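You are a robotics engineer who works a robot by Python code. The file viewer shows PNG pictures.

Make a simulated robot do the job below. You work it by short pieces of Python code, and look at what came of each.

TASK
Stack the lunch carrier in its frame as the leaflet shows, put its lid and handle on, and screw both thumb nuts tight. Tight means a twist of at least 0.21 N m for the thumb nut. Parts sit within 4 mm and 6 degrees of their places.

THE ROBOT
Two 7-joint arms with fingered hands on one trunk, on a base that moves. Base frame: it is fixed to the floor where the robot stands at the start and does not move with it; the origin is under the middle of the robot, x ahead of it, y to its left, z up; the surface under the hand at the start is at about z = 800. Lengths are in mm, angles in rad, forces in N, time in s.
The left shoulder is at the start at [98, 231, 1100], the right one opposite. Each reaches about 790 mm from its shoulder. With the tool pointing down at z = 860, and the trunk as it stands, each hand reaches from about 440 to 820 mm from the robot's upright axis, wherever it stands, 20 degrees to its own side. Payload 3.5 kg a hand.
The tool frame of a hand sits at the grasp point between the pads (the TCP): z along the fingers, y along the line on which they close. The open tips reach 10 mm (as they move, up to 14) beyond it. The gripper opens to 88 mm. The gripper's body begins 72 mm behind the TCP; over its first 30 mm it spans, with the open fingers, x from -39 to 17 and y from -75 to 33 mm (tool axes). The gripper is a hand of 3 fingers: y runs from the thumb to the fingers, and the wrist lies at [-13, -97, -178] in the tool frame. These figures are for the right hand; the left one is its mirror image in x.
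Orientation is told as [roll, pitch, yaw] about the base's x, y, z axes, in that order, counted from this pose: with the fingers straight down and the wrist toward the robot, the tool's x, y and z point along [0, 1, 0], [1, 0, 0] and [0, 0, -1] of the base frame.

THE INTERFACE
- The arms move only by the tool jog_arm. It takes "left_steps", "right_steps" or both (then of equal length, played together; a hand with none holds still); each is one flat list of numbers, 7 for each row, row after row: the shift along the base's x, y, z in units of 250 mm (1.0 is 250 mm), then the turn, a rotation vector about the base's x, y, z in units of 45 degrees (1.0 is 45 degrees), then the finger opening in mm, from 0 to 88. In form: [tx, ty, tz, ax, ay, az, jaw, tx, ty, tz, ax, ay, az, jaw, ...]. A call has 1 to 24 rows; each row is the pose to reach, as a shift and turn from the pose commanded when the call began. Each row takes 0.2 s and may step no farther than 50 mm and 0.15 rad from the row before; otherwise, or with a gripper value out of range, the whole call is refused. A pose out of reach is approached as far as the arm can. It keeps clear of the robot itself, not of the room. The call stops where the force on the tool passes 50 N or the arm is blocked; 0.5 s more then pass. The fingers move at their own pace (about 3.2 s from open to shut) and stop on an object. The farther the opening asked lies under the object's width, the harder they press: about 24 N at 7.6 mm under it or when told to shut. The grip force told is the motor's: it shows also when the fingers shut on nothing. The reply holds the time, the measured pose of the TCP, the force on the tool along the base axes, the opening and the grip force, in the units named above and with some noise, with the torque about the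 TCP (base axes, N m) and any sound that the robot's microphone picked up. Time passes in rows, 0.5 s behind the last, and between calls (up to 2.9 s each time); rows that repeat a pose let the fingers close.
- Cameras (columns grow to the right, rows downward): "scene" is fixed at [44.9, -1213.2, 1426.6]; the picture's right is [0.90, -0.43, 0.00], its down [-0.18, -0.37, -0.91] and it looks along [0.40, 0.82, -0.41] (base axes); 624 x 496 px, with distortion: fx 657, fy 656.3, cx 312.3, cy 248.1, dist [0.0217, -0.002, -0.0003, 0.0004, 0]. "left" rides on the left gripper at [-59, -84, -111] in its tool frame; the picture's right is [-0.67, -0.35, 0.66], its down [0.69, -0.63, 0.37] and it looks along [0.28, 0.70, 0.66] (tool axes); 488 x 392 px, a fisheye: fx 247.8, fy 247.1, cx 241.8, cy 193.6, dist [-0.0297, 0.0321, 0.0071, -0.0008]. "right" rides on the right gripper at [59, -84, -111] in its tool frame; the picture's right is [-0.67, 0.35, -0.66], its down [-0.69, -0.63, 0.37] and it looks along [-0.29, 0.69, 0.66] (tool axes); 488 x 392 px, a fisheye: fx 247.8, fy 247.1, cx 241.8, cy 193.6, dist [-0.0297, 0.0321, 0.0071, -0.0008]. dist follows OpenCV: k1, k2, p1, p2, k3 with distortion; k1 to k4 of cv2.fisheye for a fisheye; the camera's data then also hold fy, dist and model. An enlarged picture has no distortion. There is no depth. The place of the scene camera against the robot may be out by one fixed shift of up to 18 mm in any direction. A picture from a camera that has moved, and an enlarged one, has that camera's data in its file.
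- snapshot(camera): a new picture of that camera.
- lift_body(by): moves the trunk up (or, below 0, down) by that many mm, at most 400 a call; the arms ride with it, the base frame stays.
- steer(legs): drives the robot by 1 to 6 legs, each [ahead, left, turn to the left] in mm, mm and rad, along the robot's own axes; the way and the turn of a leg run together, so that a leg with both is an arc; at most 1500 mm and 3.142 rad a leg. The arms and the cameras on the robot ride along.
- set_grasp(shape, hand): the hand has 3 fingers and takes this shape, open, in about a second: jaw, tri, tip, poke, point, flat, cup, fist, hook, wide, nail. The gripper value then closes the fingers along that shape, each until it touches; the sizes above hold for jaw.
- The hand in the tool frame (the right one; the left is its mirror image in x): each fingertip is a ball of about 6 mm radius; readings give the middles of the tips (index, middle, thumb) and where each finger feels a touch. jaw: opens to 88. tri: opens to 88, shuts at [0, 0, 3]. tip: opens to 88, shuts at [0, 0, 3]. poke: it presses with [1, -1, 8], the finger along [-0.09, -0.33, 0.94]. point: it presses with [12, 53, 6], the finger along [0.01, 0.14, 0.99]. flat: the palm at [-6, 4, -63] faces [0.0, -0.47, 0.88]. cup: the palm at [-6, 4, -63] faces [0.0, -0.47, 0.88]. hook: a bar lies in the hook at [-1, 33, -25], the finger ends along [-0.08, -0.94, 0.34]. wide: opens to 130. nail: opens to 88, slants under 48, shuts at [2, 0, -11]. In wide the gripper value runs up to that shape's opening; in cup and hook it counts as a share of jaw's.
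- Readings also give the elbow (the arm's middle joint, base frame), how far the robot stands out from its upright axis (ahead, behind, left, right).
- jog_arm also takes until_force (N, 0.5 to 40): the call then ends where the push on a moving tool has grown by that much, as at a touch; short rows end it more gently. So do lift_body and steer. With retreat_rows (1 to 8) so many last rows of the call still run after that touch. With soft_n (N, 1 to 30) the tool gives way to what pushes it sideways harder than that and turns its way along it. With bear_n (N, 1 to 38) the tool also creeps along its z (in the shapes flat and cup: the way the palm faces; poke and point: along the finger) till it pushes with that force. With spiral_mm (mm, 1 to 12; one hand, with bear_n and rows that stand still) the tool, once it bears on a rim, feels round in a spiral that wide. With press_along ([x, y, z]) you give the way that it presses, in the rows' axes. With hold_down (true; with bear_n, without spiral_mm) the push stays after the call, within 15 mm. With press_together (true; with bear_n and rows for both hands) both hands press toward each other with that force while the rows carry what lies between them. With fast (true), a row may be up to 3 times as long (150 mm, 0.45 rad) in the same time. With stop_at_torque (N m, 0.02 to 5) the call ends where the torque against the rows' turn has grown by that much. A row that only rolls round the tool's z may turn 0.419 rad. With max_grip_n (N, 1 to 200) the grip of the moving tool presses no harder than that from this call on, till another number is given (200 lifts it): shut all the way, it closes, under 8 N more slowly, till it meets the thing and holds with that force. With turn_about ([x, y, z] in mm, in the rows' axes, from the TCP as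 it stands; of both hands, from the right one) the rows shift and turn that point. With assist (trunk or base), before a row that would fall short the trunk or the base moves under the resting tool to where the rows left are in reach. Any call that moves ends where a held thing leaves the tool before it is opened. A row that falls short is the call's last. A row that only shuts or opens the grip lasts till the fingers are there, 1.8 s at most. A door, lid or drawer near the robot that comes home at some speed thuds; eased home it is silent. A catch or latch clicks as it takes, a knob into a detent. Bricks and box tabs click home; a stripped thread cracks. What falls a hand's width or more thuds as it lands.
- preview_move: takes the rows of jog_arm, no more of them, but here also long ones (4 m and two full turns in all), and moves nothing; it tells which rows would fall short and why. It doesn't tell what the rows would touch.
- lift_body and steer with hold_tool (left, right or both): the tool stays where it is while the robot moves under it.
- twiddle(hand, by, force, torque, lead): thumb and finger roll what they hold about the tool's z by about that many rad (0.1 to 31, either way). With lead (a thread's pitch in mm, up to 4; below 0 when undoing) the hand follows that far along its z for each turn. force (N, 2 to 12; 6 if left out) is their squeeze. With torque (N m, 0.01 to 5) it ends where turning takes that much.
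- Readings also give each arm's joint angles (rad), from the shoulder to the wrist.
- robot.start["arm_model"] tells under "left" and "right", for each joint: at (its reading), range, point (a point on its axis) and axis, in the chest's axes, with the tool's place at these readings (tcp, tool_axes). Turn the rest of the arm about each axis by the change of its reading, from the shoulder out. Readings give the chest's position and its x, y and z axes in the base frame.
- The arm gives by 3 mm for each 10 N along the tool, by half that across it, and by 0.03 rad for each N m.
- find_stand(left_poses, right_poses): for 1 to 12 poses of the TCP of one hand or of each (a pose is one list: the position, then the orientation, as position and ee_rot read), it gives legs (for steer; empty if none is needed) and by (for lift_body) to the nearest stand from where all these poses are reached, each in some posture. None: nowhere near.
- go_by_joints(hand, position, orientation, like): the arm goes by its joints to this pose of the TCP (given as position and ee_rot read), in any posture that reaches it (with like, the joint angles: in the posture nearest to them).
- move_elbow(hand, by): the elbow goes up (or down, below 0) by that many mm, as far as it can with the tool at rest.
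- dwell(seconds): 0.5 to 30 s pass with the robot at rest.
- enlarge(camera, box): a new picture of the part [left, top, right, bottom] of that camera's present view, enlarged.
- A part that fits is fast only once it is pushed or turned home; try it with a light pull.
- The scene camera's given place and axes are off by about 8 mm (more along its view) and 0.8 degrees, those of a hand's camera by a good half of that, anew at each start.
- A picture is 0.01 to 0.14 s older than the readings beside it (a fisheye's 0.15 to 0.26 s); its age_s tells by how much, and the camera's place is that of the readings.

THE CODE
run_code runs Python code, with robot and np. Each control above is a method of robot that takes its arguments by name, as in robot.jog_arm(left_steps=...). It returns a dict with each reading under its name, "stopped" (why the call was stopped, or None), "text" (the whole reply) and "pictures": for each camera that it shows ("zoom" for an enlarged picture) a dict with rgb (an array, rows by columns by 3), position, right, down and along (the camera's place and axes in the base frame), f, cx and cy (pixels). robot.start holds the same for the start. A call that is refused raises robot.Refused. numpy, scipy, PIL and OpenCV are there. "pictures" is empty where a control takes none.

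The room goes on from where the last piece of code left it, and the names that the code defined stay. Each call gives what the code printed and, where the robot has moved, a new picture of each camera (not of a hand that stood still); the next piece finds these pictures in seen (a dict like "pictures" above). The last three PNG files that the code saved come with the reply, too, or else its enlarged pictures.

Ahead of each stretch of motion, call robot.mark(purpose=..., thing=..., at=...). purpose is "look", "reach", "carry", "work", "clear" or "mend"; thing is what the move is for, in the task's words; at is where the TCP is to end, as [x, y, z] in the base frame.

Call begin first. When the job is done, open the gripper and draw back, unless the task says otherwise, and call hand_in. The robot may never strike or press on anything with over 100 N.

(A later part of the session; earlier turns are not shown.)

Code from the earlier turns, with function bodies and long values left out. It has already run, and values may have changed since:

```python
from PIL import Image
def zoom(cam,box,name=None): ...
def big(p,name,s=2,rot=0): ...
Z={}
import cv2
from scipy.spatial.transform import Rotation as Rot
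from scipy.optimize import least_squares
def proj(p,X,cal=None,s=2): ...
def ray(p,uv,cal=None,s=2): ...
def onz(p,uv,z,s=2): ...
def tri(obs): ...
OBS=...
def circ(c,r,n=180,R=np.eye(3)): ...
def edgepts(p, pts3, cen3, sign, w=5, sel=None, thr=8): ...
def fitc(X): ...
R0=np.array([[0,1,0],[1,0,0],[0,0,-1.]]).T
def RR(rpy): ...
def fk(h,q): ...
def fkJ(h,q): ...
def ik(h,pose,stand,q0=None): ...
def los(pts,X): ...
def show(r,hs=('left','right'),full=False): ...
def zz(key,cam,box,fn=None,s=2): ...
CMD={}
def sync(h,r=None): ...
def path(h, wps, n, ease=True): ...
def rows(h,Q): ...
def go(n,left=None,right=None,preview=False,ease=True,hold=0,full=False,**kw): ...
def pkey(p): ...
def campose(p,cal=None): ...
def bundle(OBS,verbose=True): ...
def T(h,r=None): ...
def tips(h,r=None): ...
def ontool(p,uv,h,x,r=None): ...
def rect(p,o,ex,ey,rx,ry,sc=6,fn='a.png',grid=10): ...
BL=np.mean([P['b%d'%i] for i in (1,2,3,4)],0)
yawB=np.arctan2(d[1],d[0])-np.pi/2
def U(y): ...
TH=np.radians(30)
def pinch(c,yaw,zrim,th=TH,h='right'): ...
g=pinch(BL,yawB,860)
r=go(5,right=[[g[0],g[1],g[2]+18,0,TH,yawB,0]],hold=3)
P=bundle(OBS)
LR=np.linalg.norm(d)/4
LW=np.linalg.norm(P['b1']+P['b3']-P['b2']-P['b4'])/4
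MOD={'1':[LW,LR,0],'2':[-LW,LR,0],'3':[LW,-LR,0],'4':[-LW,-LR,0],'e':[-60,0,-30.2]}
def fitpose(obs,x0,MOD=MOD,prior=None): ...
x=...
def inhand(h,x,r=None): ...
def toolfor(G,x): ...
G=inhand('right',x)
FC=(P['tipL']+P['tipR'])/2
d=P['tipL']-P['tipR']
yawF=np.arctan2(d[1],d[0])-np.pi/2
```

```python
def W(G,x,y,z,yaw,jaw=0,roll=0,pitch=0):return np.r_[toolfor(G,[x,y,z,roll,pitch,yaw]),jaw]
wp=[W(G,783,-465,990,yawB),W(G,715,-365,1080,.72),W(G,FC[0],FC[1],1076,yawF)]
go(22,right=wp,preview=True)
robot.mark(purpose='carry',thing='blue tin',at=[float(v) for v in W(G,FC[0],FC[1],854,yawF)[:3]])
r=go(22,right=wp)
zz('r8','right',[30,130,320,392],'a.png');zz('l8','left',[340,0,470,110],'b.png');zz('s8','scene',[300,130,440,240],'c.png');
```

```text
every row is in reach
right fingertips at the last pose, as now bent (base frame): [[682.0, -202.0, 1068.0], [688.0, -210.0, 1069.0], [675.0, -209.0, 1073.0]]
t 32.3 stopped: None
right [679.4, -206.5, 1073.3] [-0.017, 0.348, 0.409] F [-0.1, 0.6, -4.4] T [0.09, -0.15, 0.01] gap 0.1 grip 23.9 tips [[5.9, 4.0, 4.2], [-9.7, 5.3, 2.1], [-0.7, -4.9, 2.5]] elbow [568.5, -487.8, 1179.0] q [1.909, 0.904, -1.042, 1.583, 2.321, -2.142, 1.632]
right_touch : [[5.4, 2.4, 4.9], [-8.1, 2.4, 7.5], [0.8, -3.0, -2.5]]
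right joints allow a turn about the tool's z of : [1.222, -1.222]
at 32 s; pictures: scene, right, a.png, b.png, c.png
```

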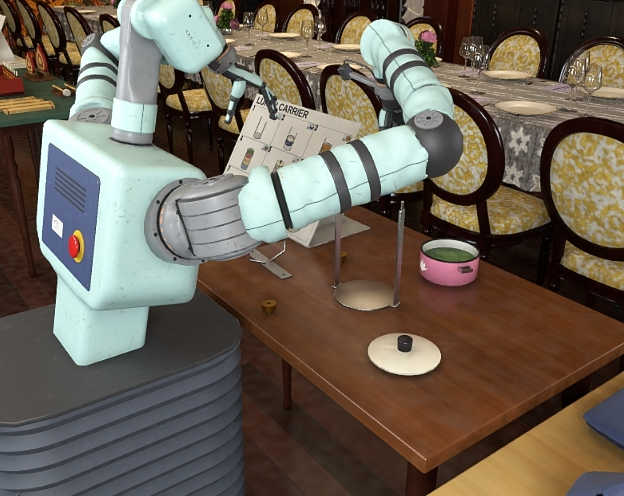

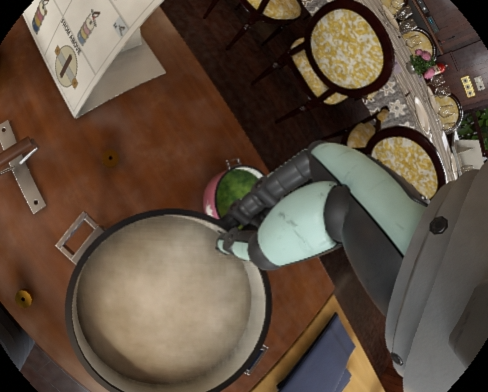

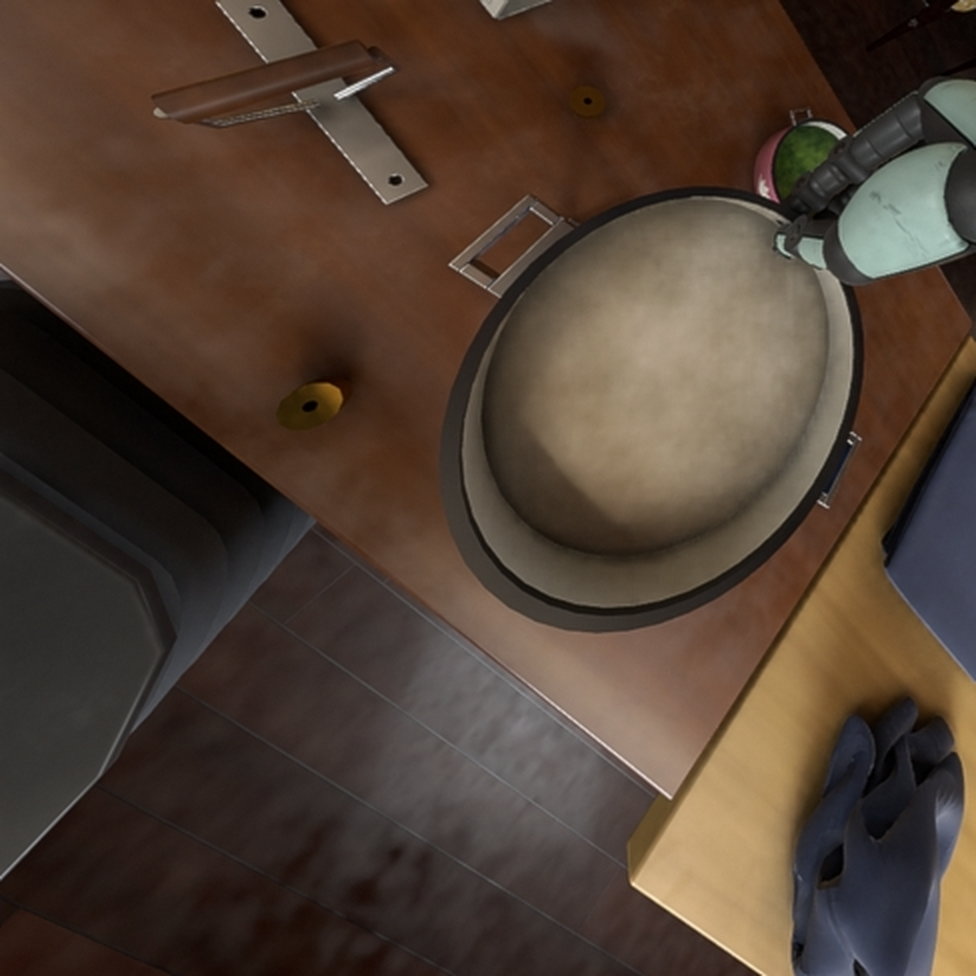

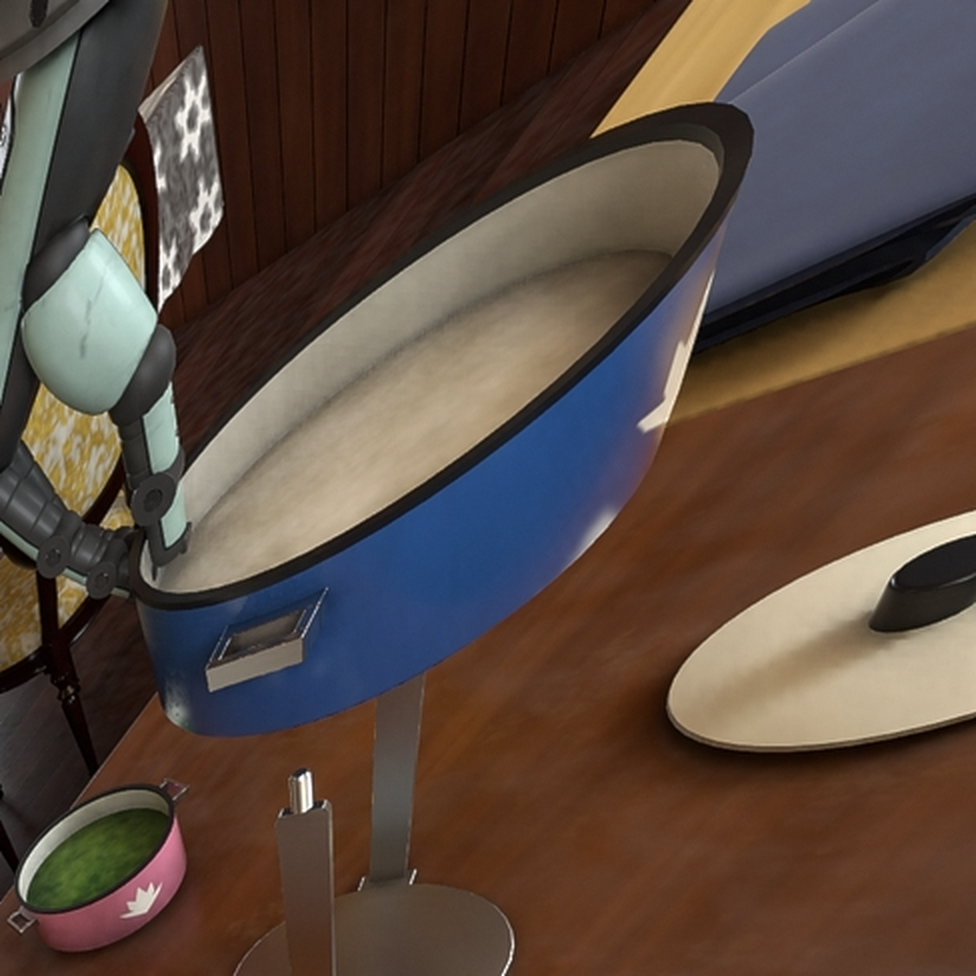

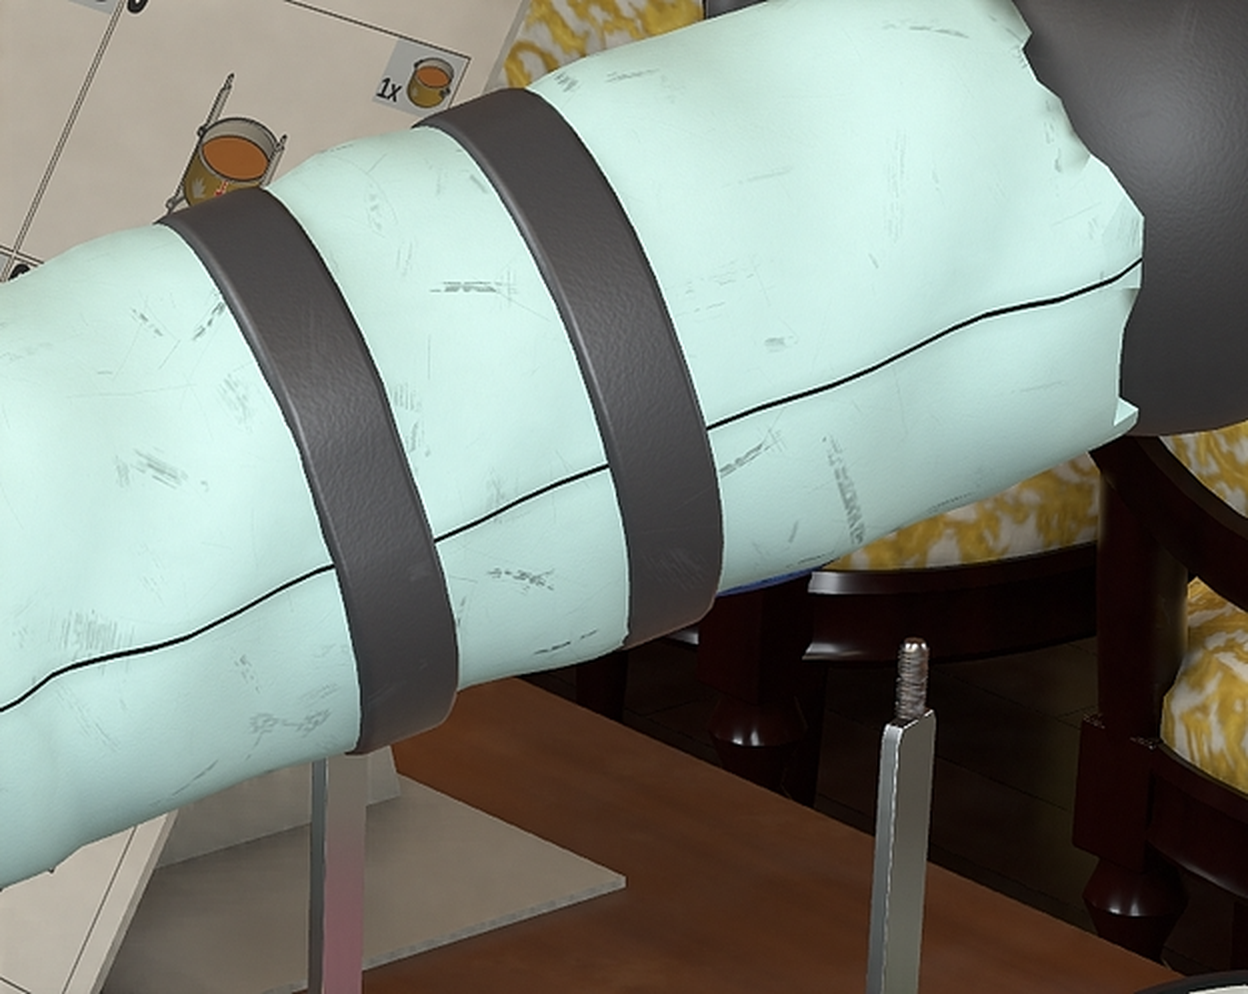

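```python
for n,u in dict(H1=(257,12),H2=(395,180),nut1=(309,406),nut2=(587,101),c1=(386,204),c2=(427,185)).items():
    print(n,proj(Z['r8'],P[n]),u);OBS[n].append(('r8',u))
print(proj(Z['l8'],P['tipL']));OBS['tipL'].append(('l8',(301,773)))
P=bundle(OBS,False)
FC=(P['tipL']+P['tipR'])/2;d=P['tipL']-P['tipR'];yawF=np.arctan2(d[1],d[0])-np.pi/2;print(FC,np.degrees(yawF),np.linalg.norm(d))
d=P['b1']+P['b2']-P['b3']-P['b4'];LR=np.linalg.norm(d)/4;LW=np.linalg.norm(P['b1']+P['b3']-P['b2']-P['b4'])/4;print(LR,LW)
MOD.update({'1':[LW,LR,0],'2':[-LW,LR,0],'3':[LW,-LR,0],'4':[-LW,-LR,0]})
x=fitpose([('r8','1',(528,195)),('r8','2',(448,264)),('r8','3',(861,437)),('r8','4',(828,507)),('l8','1',(206,669)),('l8','2',(303,640))],np.r_[FC[:2],1076,0,0,yawF])
def tinlines(x):
    R=Rot.from_euler('xyz',x[3:]).as_matrix();L=[circ(x[:3]+R@[0,0,z],rr,90,R) for z,rr in((10,60),(10,56.6),(-9,56.6))]
    for s in(1,-1):
        L.append(x[:3]+np.array([[LW,59*s,0],[LW,LR*s,0],[-LW,LR*s,0],[-LW,59*s,0]])@R.T)
    return L
def overlay(k,L,fn,s=2,pts=()):
    p=Z[k];im=cv2.resize(np.uint8(p['rgb']),None,fx=s,fy=s,interpolation=cv2.INTER_CUBIC)
    for l in L:cv2.polylines(im,[np.int32(proj(p,l,s=s)*8)],False,(0,255,0),1,cv2.LINE_AA,3)
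    for q in pts:cv2.drawMarker(im,tuple(int(round(v)) for v in proj(p,q,s=s)),(255,0,0),cv2.MARKER_CROSS,12)
    Image.fromarray(im).save(fn)
zz('r8b','right',[30,130,320,392]);zz('l8b','left',[340,0,470,110])
overlay('r8b',tinlines(x),'a.png');overlay('l8b',tinlines(x),'b.png',pts=[P['tipL']])
```

```text
H1 [257.56  12.46] (257, 12)
H2 [396.22 180.5 ] (395, 180)
nut1 [311.52 406.44] (309, 406)
nut2 [588.73 101.37] (587, 101)
c1 [387.09 204.67] (386, 204)
c2 [428.18 186.05] (427, 185)
[301.11 774.47]
scene [-0.22  3.88 -6.56] [-0.53 -0.1  -0.31]
right [ 2.64  0.14 -2.59] [-0.59  0.    0.12]
left [-0.85  0.67 -0.72] [ 0.15 -0.17 -0.13]
left [ 381.8  -18.6 1216.2] [-0.03 -0.07 -0.04] [ 0.02 -0.01 -0.02]
left [ 424.7   -6.8 1214.8] [0.03 0.07 0.03] [-0.02 -0.    0.01]
right [ 337.3 -313.2 1167.5] [ 0.04 -0.01 -0.44] [ 0.07  0.02 -0.  ]
right [ 489.7 -467.  1168.8] [ 0.01 -0.04  0.49] [-0.07 -0.03 -0.04]
right [ 616.4 -168.6 1205.4] [ 0.3   0.14 -0.08] [-0.    0.03 -0.04]
right [ 686.2 -508.7  982.4] [-0.29 -0.16  0.41] [ 0.01 -0.    0.08]
right [ 770.7 -410.2  985.2] [-0.03  0.07 -0.4 ] [-0.04 -0.01 -0.  ]
[ 627.98 -236.6  1015.12] 29.336075881564195 135.84176225806743
74.77467021167844 12.35794823620034
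fit [ 624.95 -231.81 1074.14] [-2.02 -1.68 24.14] [0.11 0.5  0.49 0.44 0.58 0.26]
at 32 s; pictures: a.png, b.png
```

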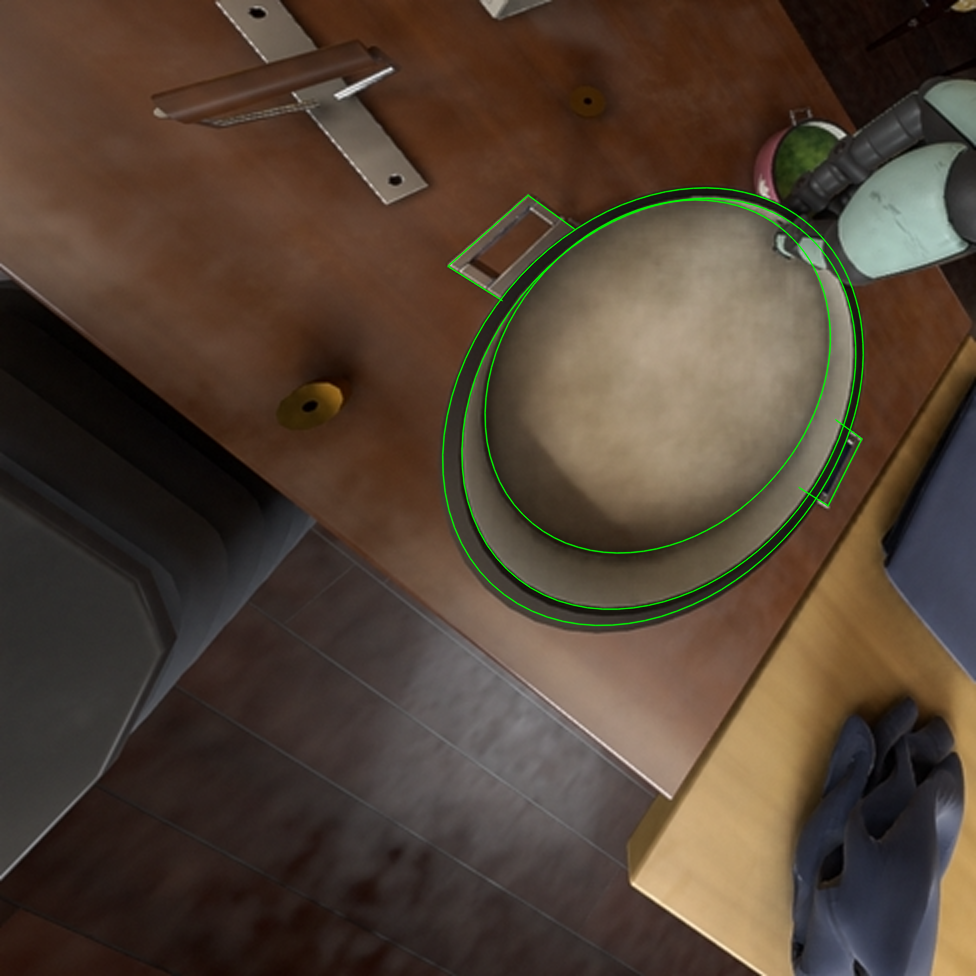

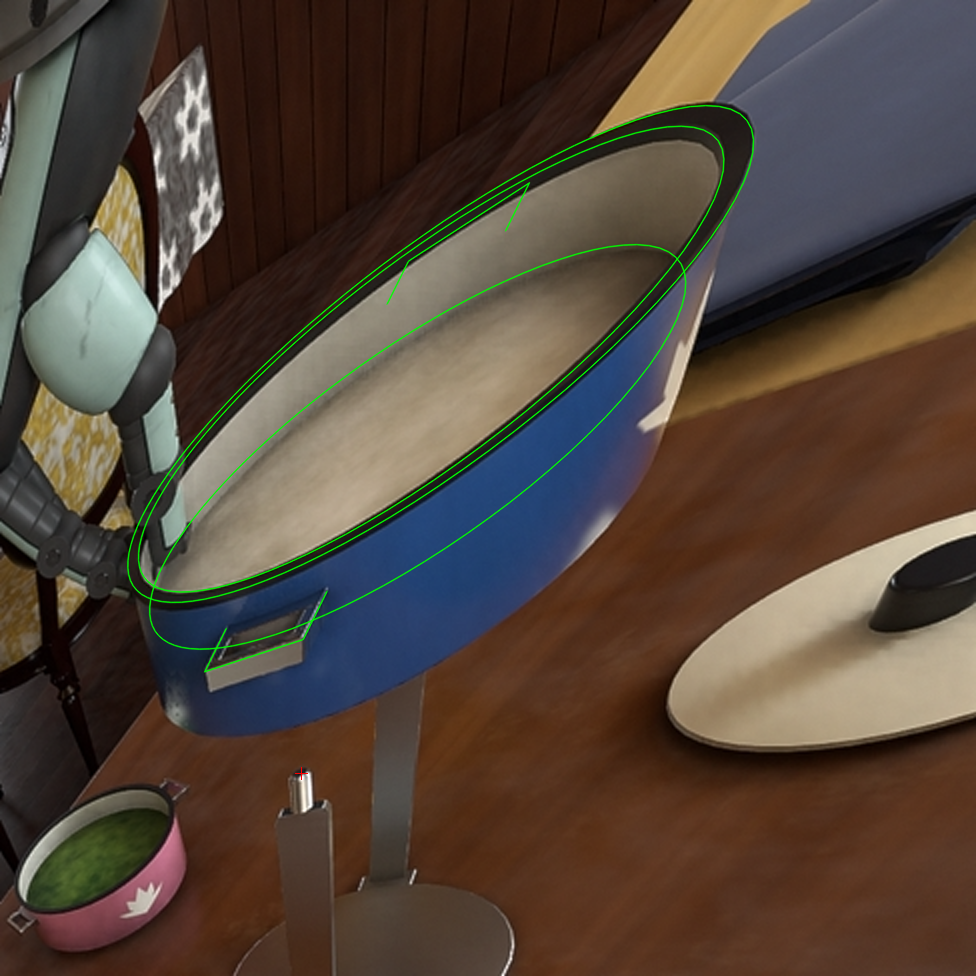

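```python
def inhand(h,x):
    t,R=CMD[h][0],RR(CMD[h][1]);return R.T@(x[:3]-t),R.T@Rot.from_euler('xyz',x[3:]).as_matrix()
def held(h,G):
    t,R=CMD[h][0],RR(CMD[h][1]);return np.r_[t+R@G[0],Rot.from_matrix(R@G[1]).as_euler('xyz')]
G=inhand('right',x)
r=go(12,right=[W(G,FC[0],FC[1],1066,yawF),W(G,FC[0],FC[1],1028,yawF)])
zz('r9','right',[30,130,320,392]);zz('l9','left',[370,15,460,90]);zz('r9b','right',[40,195,130,285])
x=held('right',G)
overlay('r9',tinlines(x),'a.png');overlay('l9',tinlines(x)[3:],'b.png',pts=[P['tipL']]);overlay('r9b',[],'c.png',pts=[P['tipL']])
```

```text
t 35.9 stopped: None
right [682.6, -206.5, 1024.9] [0.018, 0.374, 0.51] F [0.1, 0.5, -3.6] T [0.11, -0.16, 0.02] gap 0.1 grip 24.0 tips [[4.9, 4.2, 3.1], [-9.3, 5.5, 2.6], [-1.6, -6.2, 2.0]] elbow [577.8, -492.6, 1141.3] q [1.773, 0.892, -1.002, 1.621, 2.225, -2.056, 1.506]
right_touch : [[4.0, 1.4, 4.2], [-7.6, 2.7, 7.1], [0.2, -3.7, -3.2]]
right joints allow a turn about the tool's z of : [1.396, -1.396]
at 36 s; pictures: scene, right, a.png, b.png, c.png
```

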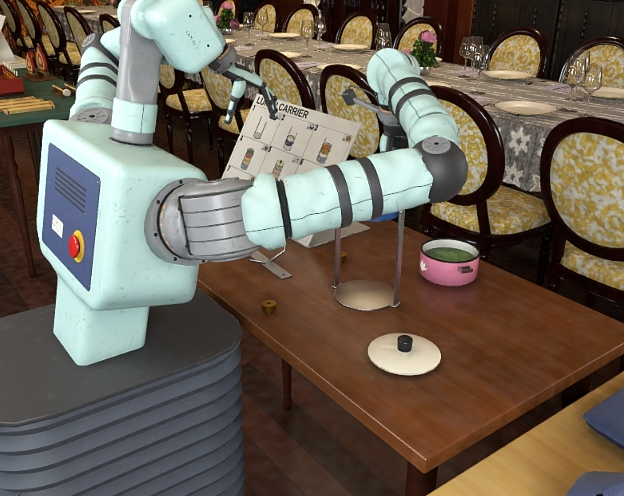

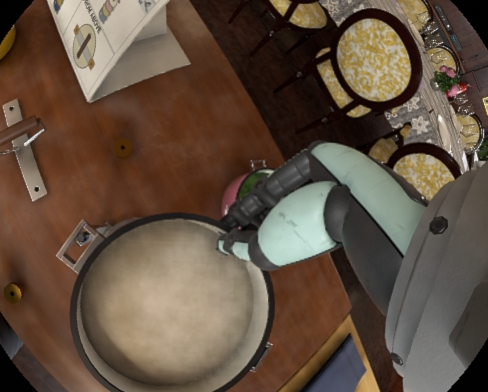

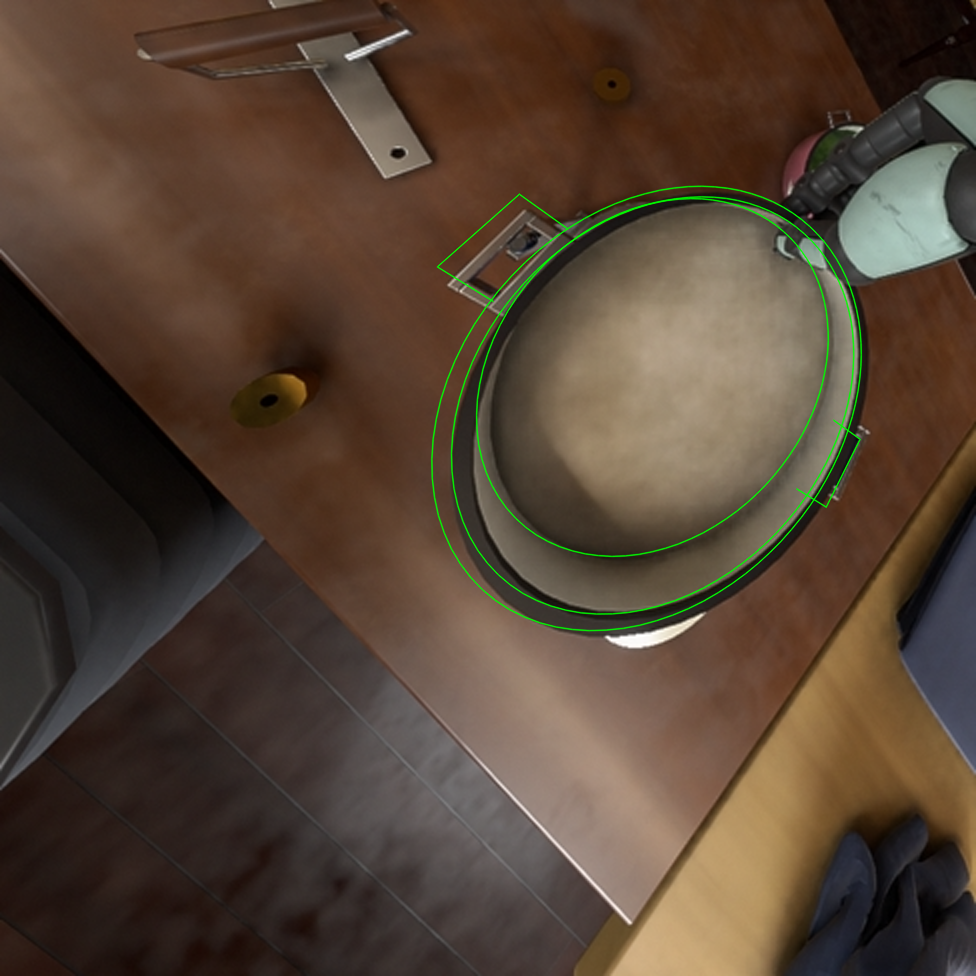

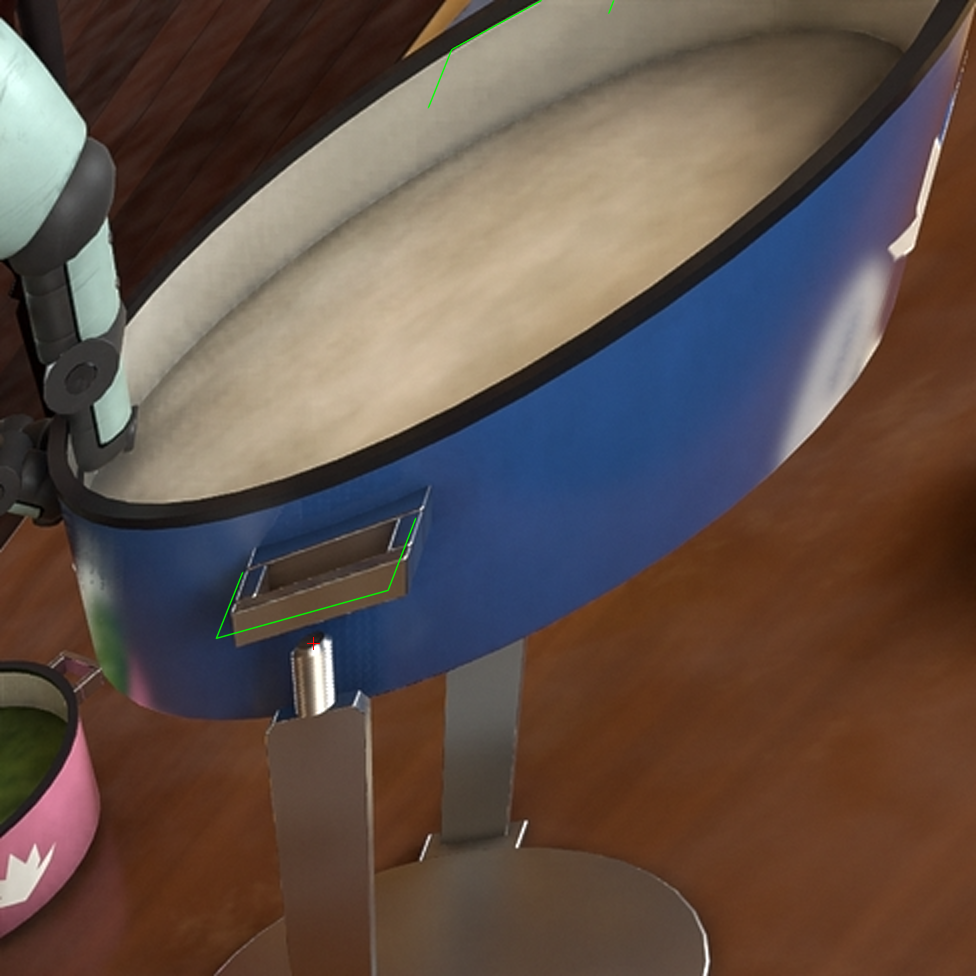

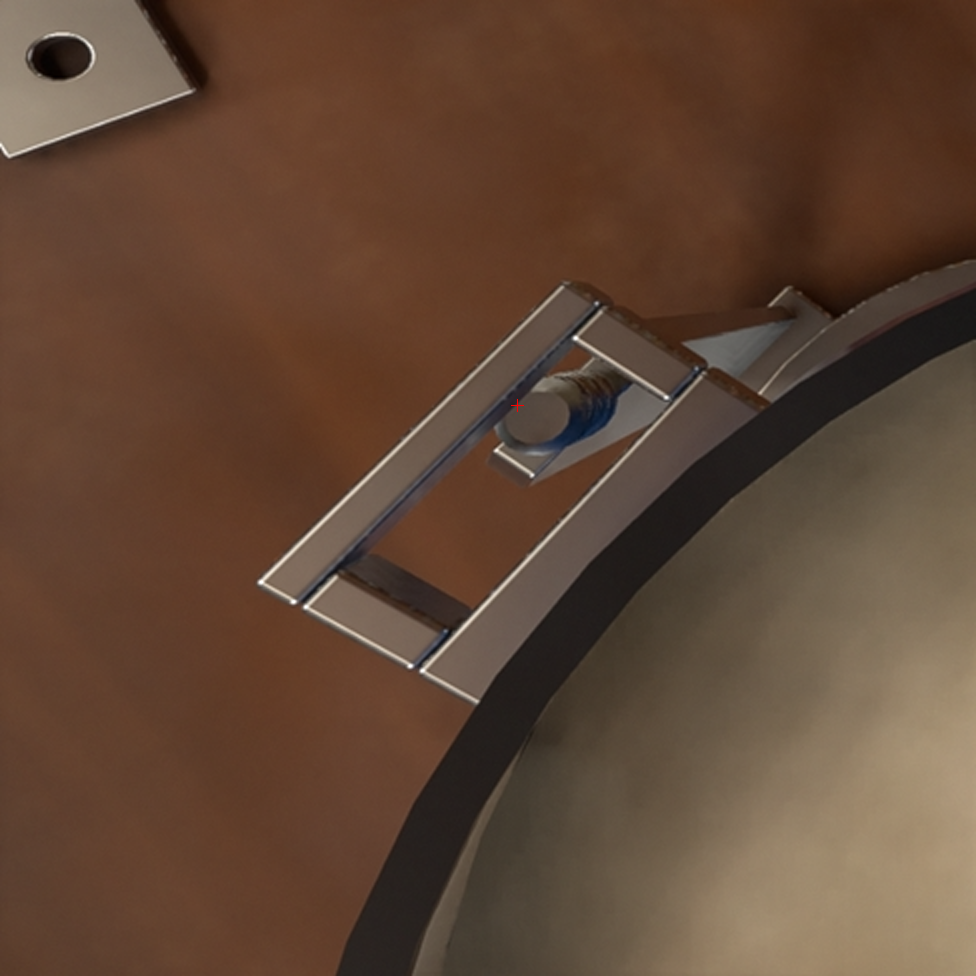

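```python
for n,u in dict(H2=(60,56),c1=(9,157),c2=(194,90),tipL=(537,419)).items():
    print(n,proj(Z['r9b'],P[n]),u);OBS[n].append(('r9b',u))
OBS['tipL'].append(('l9',(314,641)))
OBS['nut1'].append(('r9',(269,401)));OBS['nut2'].append(('r9',(612,84)))
OBS['t9a']=[('r9b',(565,281)),('l9',(232,614))];OBS['t9b']=[('r9b',(256,584)),('l9',(407,559))]
P=bundle(OBS,False)
def upd():
    global FC,yawF,LR,LW
    FC=(P['tipL']+P['tipR'])/2;d=P['tipL']-P['tipR'];yawF=np.arctan2(d[1],d[0])-np.pi/2;print(FC,np.degrees(yawF),np.linalg.norm(d))
    d=P['b1']+P['b2']-P['b3']-P['b4'];LR=np.linalg.norm(d)/4;LW=np.linalg.norm(P['b1']+P['b3']-P['b2']-P['b4'])/4
    MOD.update({'1':[LW,LR,0],'2':[-LW,LR,0],'3':[LW,-LR,0],'4':[-LW,-LR,0]})
upd()
def rel(x):
    R=Rot.from_euler('xyz',x[3:]).as_matrix();print('studs in tin frame',R.T@(P['tipL']-x[:3]),R.T@(P['tipR']-x[:3]))
print([np.round(np.linalg.norm(np.cross(P['tipL']-ray(Z[k],u)[0],ray(Z[k],u)[1])),2) for k,u in OBS['tipL']])
x=fitpose([('r9b','1',(565,281)),('r9b','2',(256,584)),('r9','3',(869,431)),('r9','4',(839,499)),('l9','1',(232,614)),('l9','2',(407,559))],x);rel(x)
zz('r9c','right',[235,330,285,380]);overlay('r9c',tinlines(x),'a.png',pts=[P['tipR']]);overlay('l9',tinlines(x),'b.png');
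```

```text
H2 [49.79 45.52] (60, 56)
c1 [ -2.49 147.44] (9, 157)
c2 [184.33  80.75] (194, 90)
tipL [516.98 404.63] (537, 419)
scene [-0.72  3.5  -5.14] [-0.55 -0.07 -0.29]
right [ 2.33 -0.22 -2.57] [-0.63  0.02  0.15]
left [-0.68  0.27 -0.12] [ 0.17 -0.12 -0.1 ]
left [ 381.8  -18.6 1216.2] [-0.05 -0.09 -0.03] [ 0.03 -0.01 -0.02]
left [ 424.7   -6.8 1214.8] [0.03 0.05 0.01] [-0.01  0.    0.01]
left [ 424.8   -7.  1214.8] [0.02 0.05 0.01] [-0.01 -0.    0.01]
right [ 337.3 -313.2 1167.5] [ 0.12  0.   -0.24] [ 0.07  0.04 -0.02]
right [ 489.7 -467.  1168.8] [-0.01 -0.01  0.6 ] [-0.07 -0.02 -0.05]
right [ 616.4 -168.6 1205.4] [0.32 0.3  0.06] [-0.03  0.06 -0.07]
right [ 621.  -177.6 1159.8] [-0.15 -0.49 -0.36] [ 0.07 -0.06  0.08]
right [ 686.2 -508.7  982.4] [-0.23 -0.05  0.34] [ 0.   -0.    0.07]
right [ 770.7 -410.2  985.2] [-0.03  0.24 -0.42] [-0.06 -0.01 -0.01]
[ 628.06 -236.79 1015.02] 29.29255378138066 135.57454971092363
[np.float64(0.29), np.float64(0.28), np.float64(0.27), np.float64(0.03), np.float64(0.22), np.float64(0.14)]
fit [ 630.72 -239.07 1028.07] [ 1.11  0.7  31.59] [0.18 0.05 0.17 0.16 0.11 0.21]
studs in tin frame [  1.81  70.81 -14.37] [ -3.63 -64.64 -11.88]
at 36 s; pictures: a.png, b.png
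```

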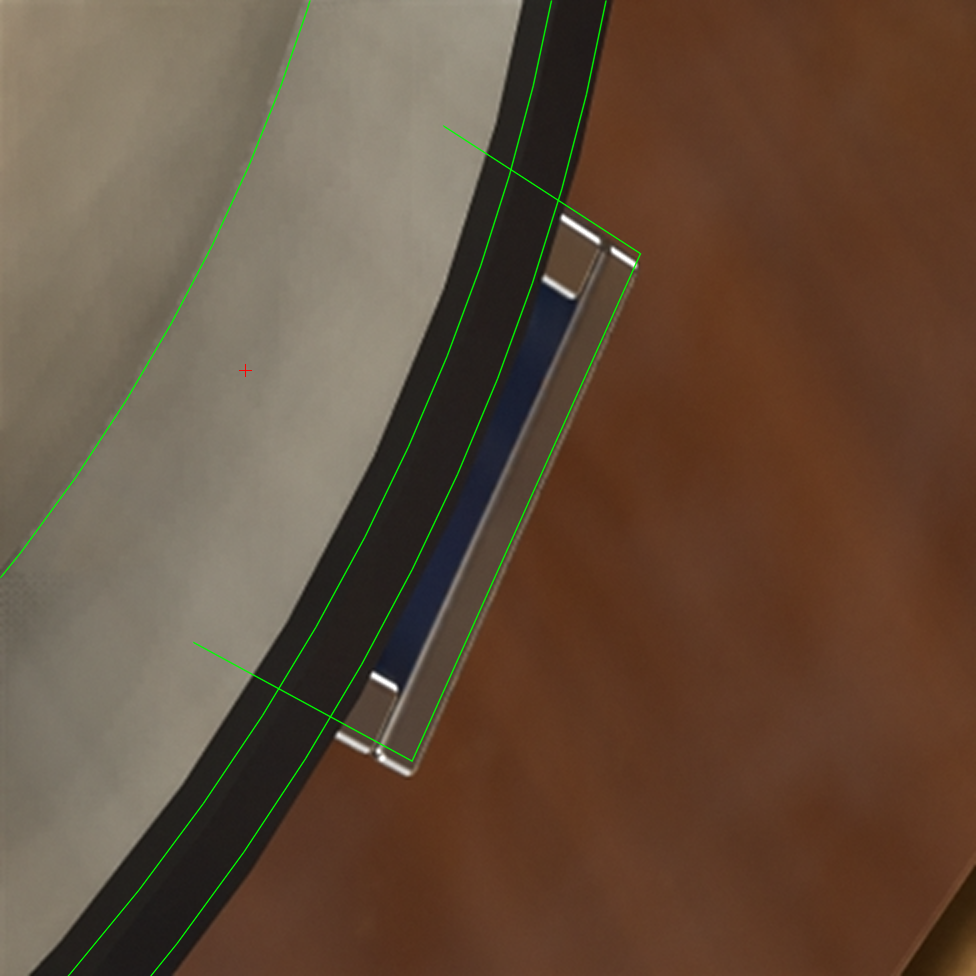

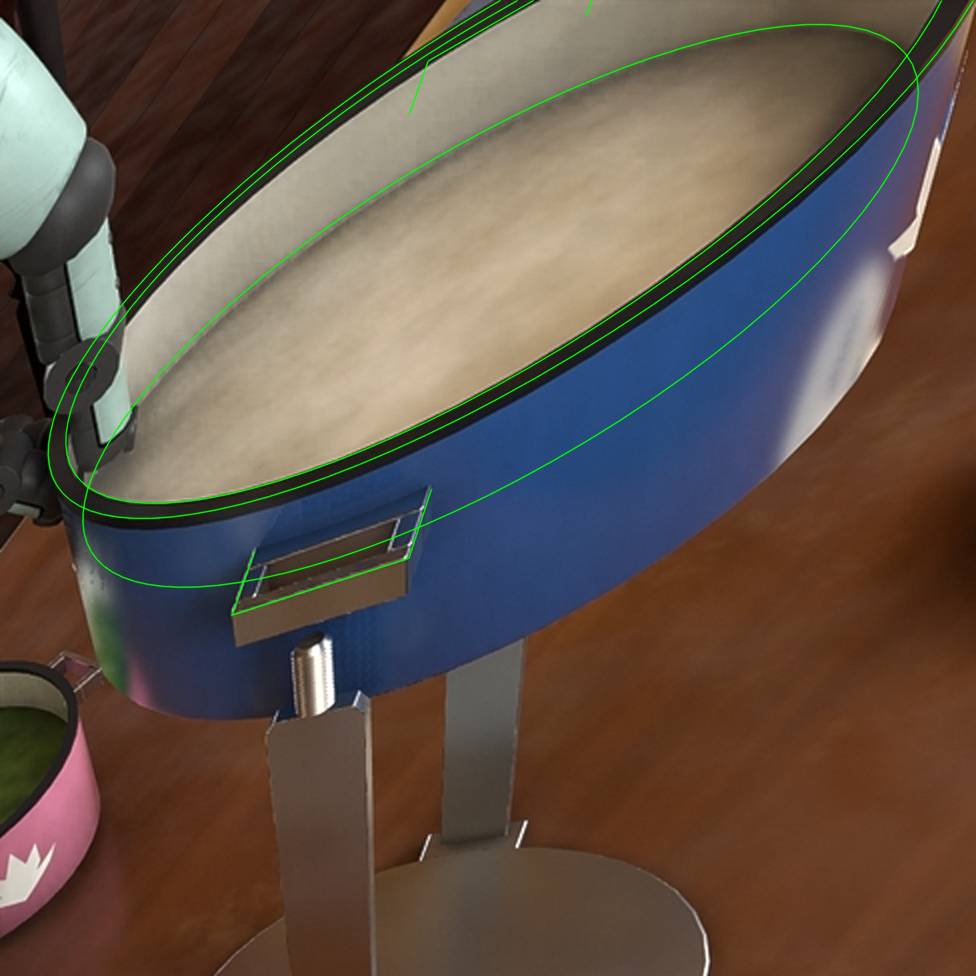

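```python
G=inhand('right',x)
r=go(4,right=[W(G,FC[0],FC[1],1025,yawF)])
def look(n,h='right'):
    zz(f'r{n}','right',[235,330,285,380]);zz(f'l{n}','left',[370,15,460,90]);zz(f'r{n}b','right',[40,195,130,285])
    x=held(h,G)
    overlay(f'r{n}',tinlines(x),'a.png');overlay(f'l{n}',tinlines(x)[3:],'b.png',pts=[P['tipL']]);overlay(f'r{n}b',tinlines(x),'c.png',pts=[P['tipL']]);return x
x=look(10)
```

```text
t 37.2 stopped: None
right [680.7, -207.2, 1024.0] [-0.002, 0.363, 0.461] F [-0.4, -0.1, -3.6] T [0.08, -0.15, -0.01] gap 0.1 grip 24.3 tips [[4.9, 4.2, 3.1], [-9.3, 5.5, 2.6], [-1.6, -6.2, 2.0]] elbow [576.2, -491.3, 1140.2] q [1.77, 0.888, -0.998, 1.644, 2.208, -2.079, 1.574]
right_touch : [[3.3, 1.6, 4.3], [-8.0, 2.8, 7.4], [0.1, -4.3, -2.9]]
right joints allow a turn about the tool's z of : [1.222, -1.396]
at 37 s; pictures: scene, a.png, b.png, c.png
```

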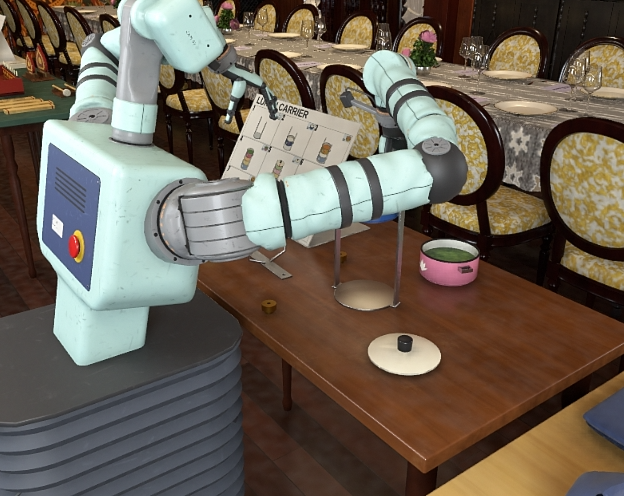

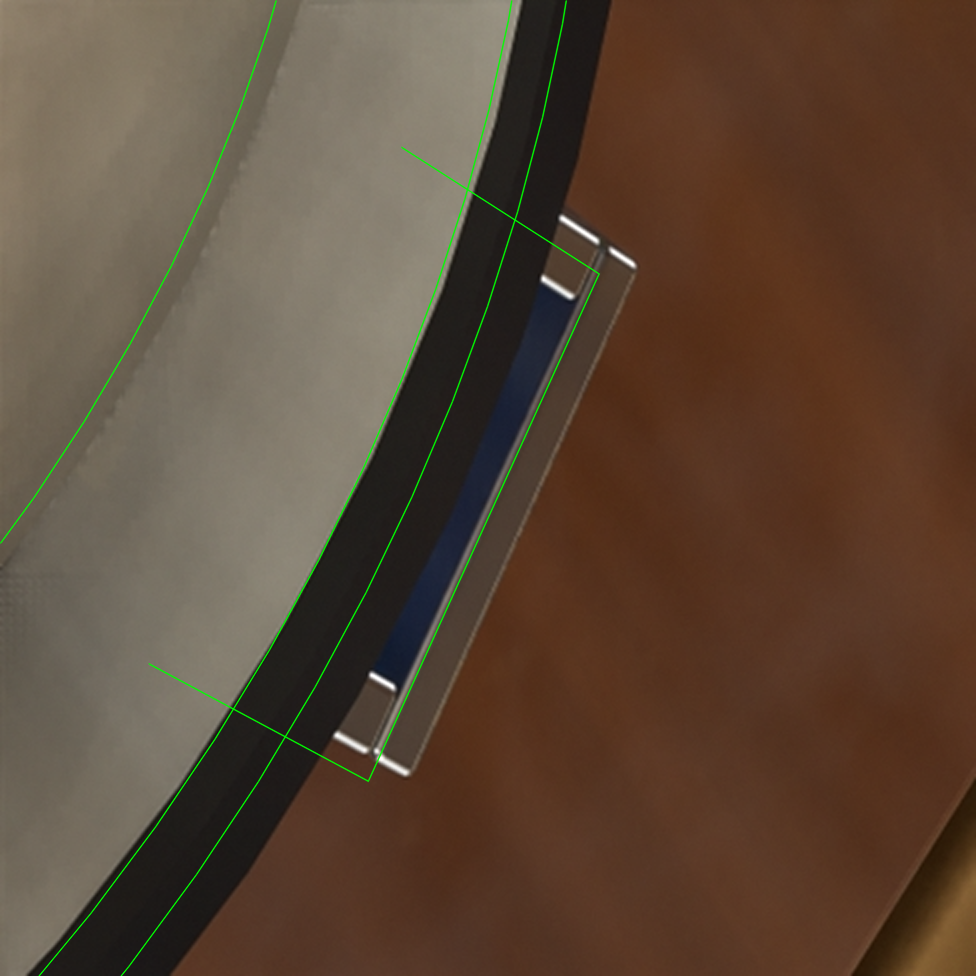

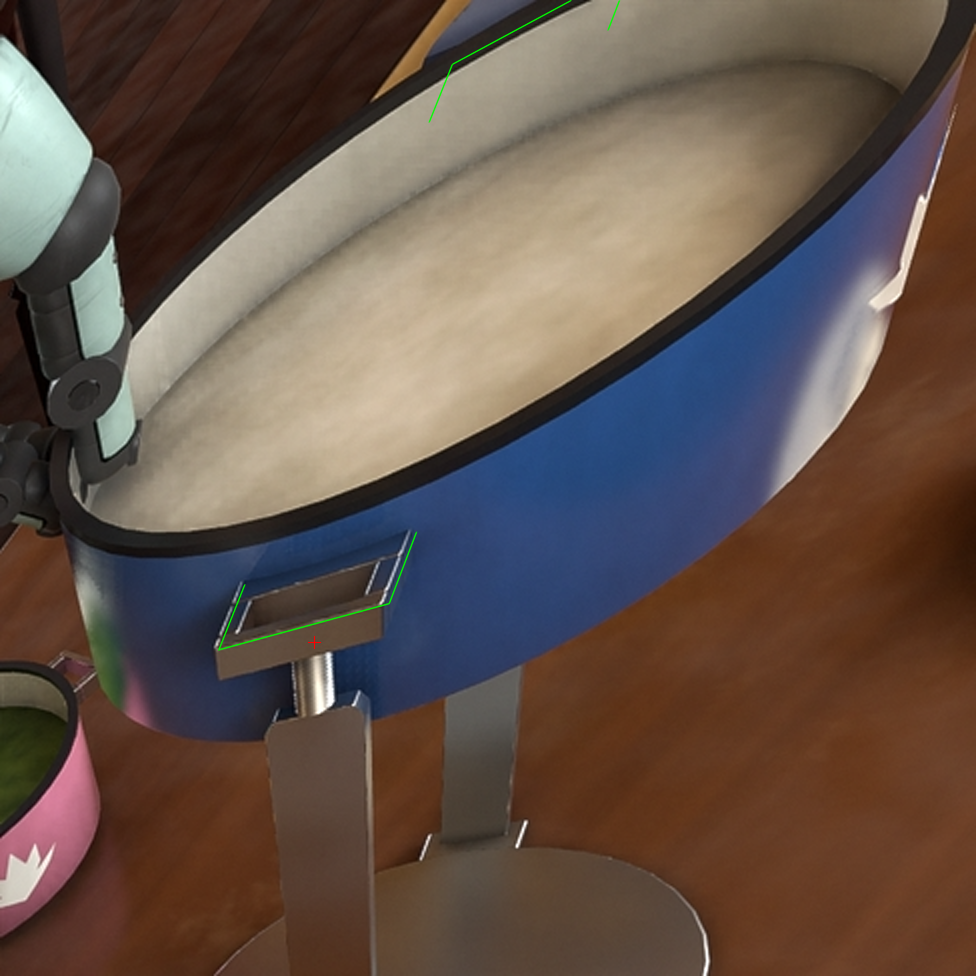

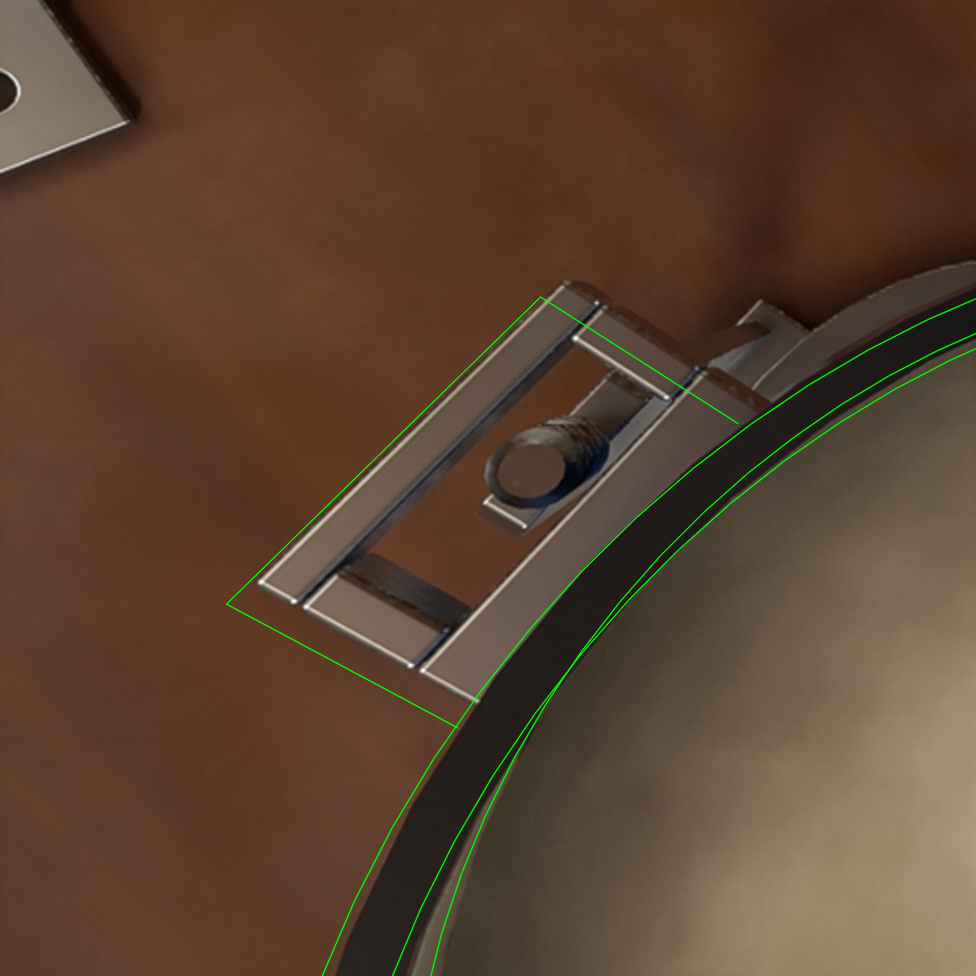

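```python
x9=fitpose([('r9b','1',(565,281)),('r9b','2',(256,584)),('r9c','3',(641,263)),('r9c','4',(412,778)),('l9','1',(232,614)),('l9','2',(407,559))],x)
def intin(k,uv,x,z):
    c,d=ray(Z[k],uv);R=Rot.from_euler('xyz',x[3:]).as_matrix();c=R.T@(c-x[:3]);d=R.T@d;return c+d*(z-c[2])/d[2]
print('stud',intin('r9b',(531,469),x9,-10),'slot',[intin('r9b',u,x9,0) for u in [(574,342),(668,403),(338,569),(449,630)]])
r=go(6,right=[W(G,FC[0],FC[1],988,yawF)],until_force=3,ease=False)
x=look(11)
```

```text
fit [ 630.54 -239.19 1028.28] [ 0.94  0.67 31.43] [0.17 0.07 0.12 0.11 0.09 0.19]
stud [ -0.42  68.19 -10.  ] slot [array([ 9.24, 71.45,  0.  ]), array([ 9.19, 64.06,  0.  ]), array([-9.4 , 71.82,  0.  ]), array([-9.35, 64.18,  0.  ])]
t 39.0 stopped: None
right [680.3, -207.7, 987.1] [-0.002, 0.363, 0.461] F [-0.3, -0.2, -2.8] T [0.13, -0.24, -0.02] gap 0.1 grip 23.8 tips [[4.4, 3.6, 2.5], [-7.5, 4.5, 1.1], [0.0, -6.0, 1.6]] elbow [575.6, -499.2, 1115.7] q [1.688, 0.885, -1.004, 1.696, 2.112, -2.018, 1.562]
right_touch : [[4.9, 0.4, 4.2], [-6.6, 2.1, 7.4], [0.4, -3.3, -2.7]]
right joints allow a turn about the tool's z of : [1.396, -1.396]
at 39 s; pictures: scene, right, a.png, b.png, c.png
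```

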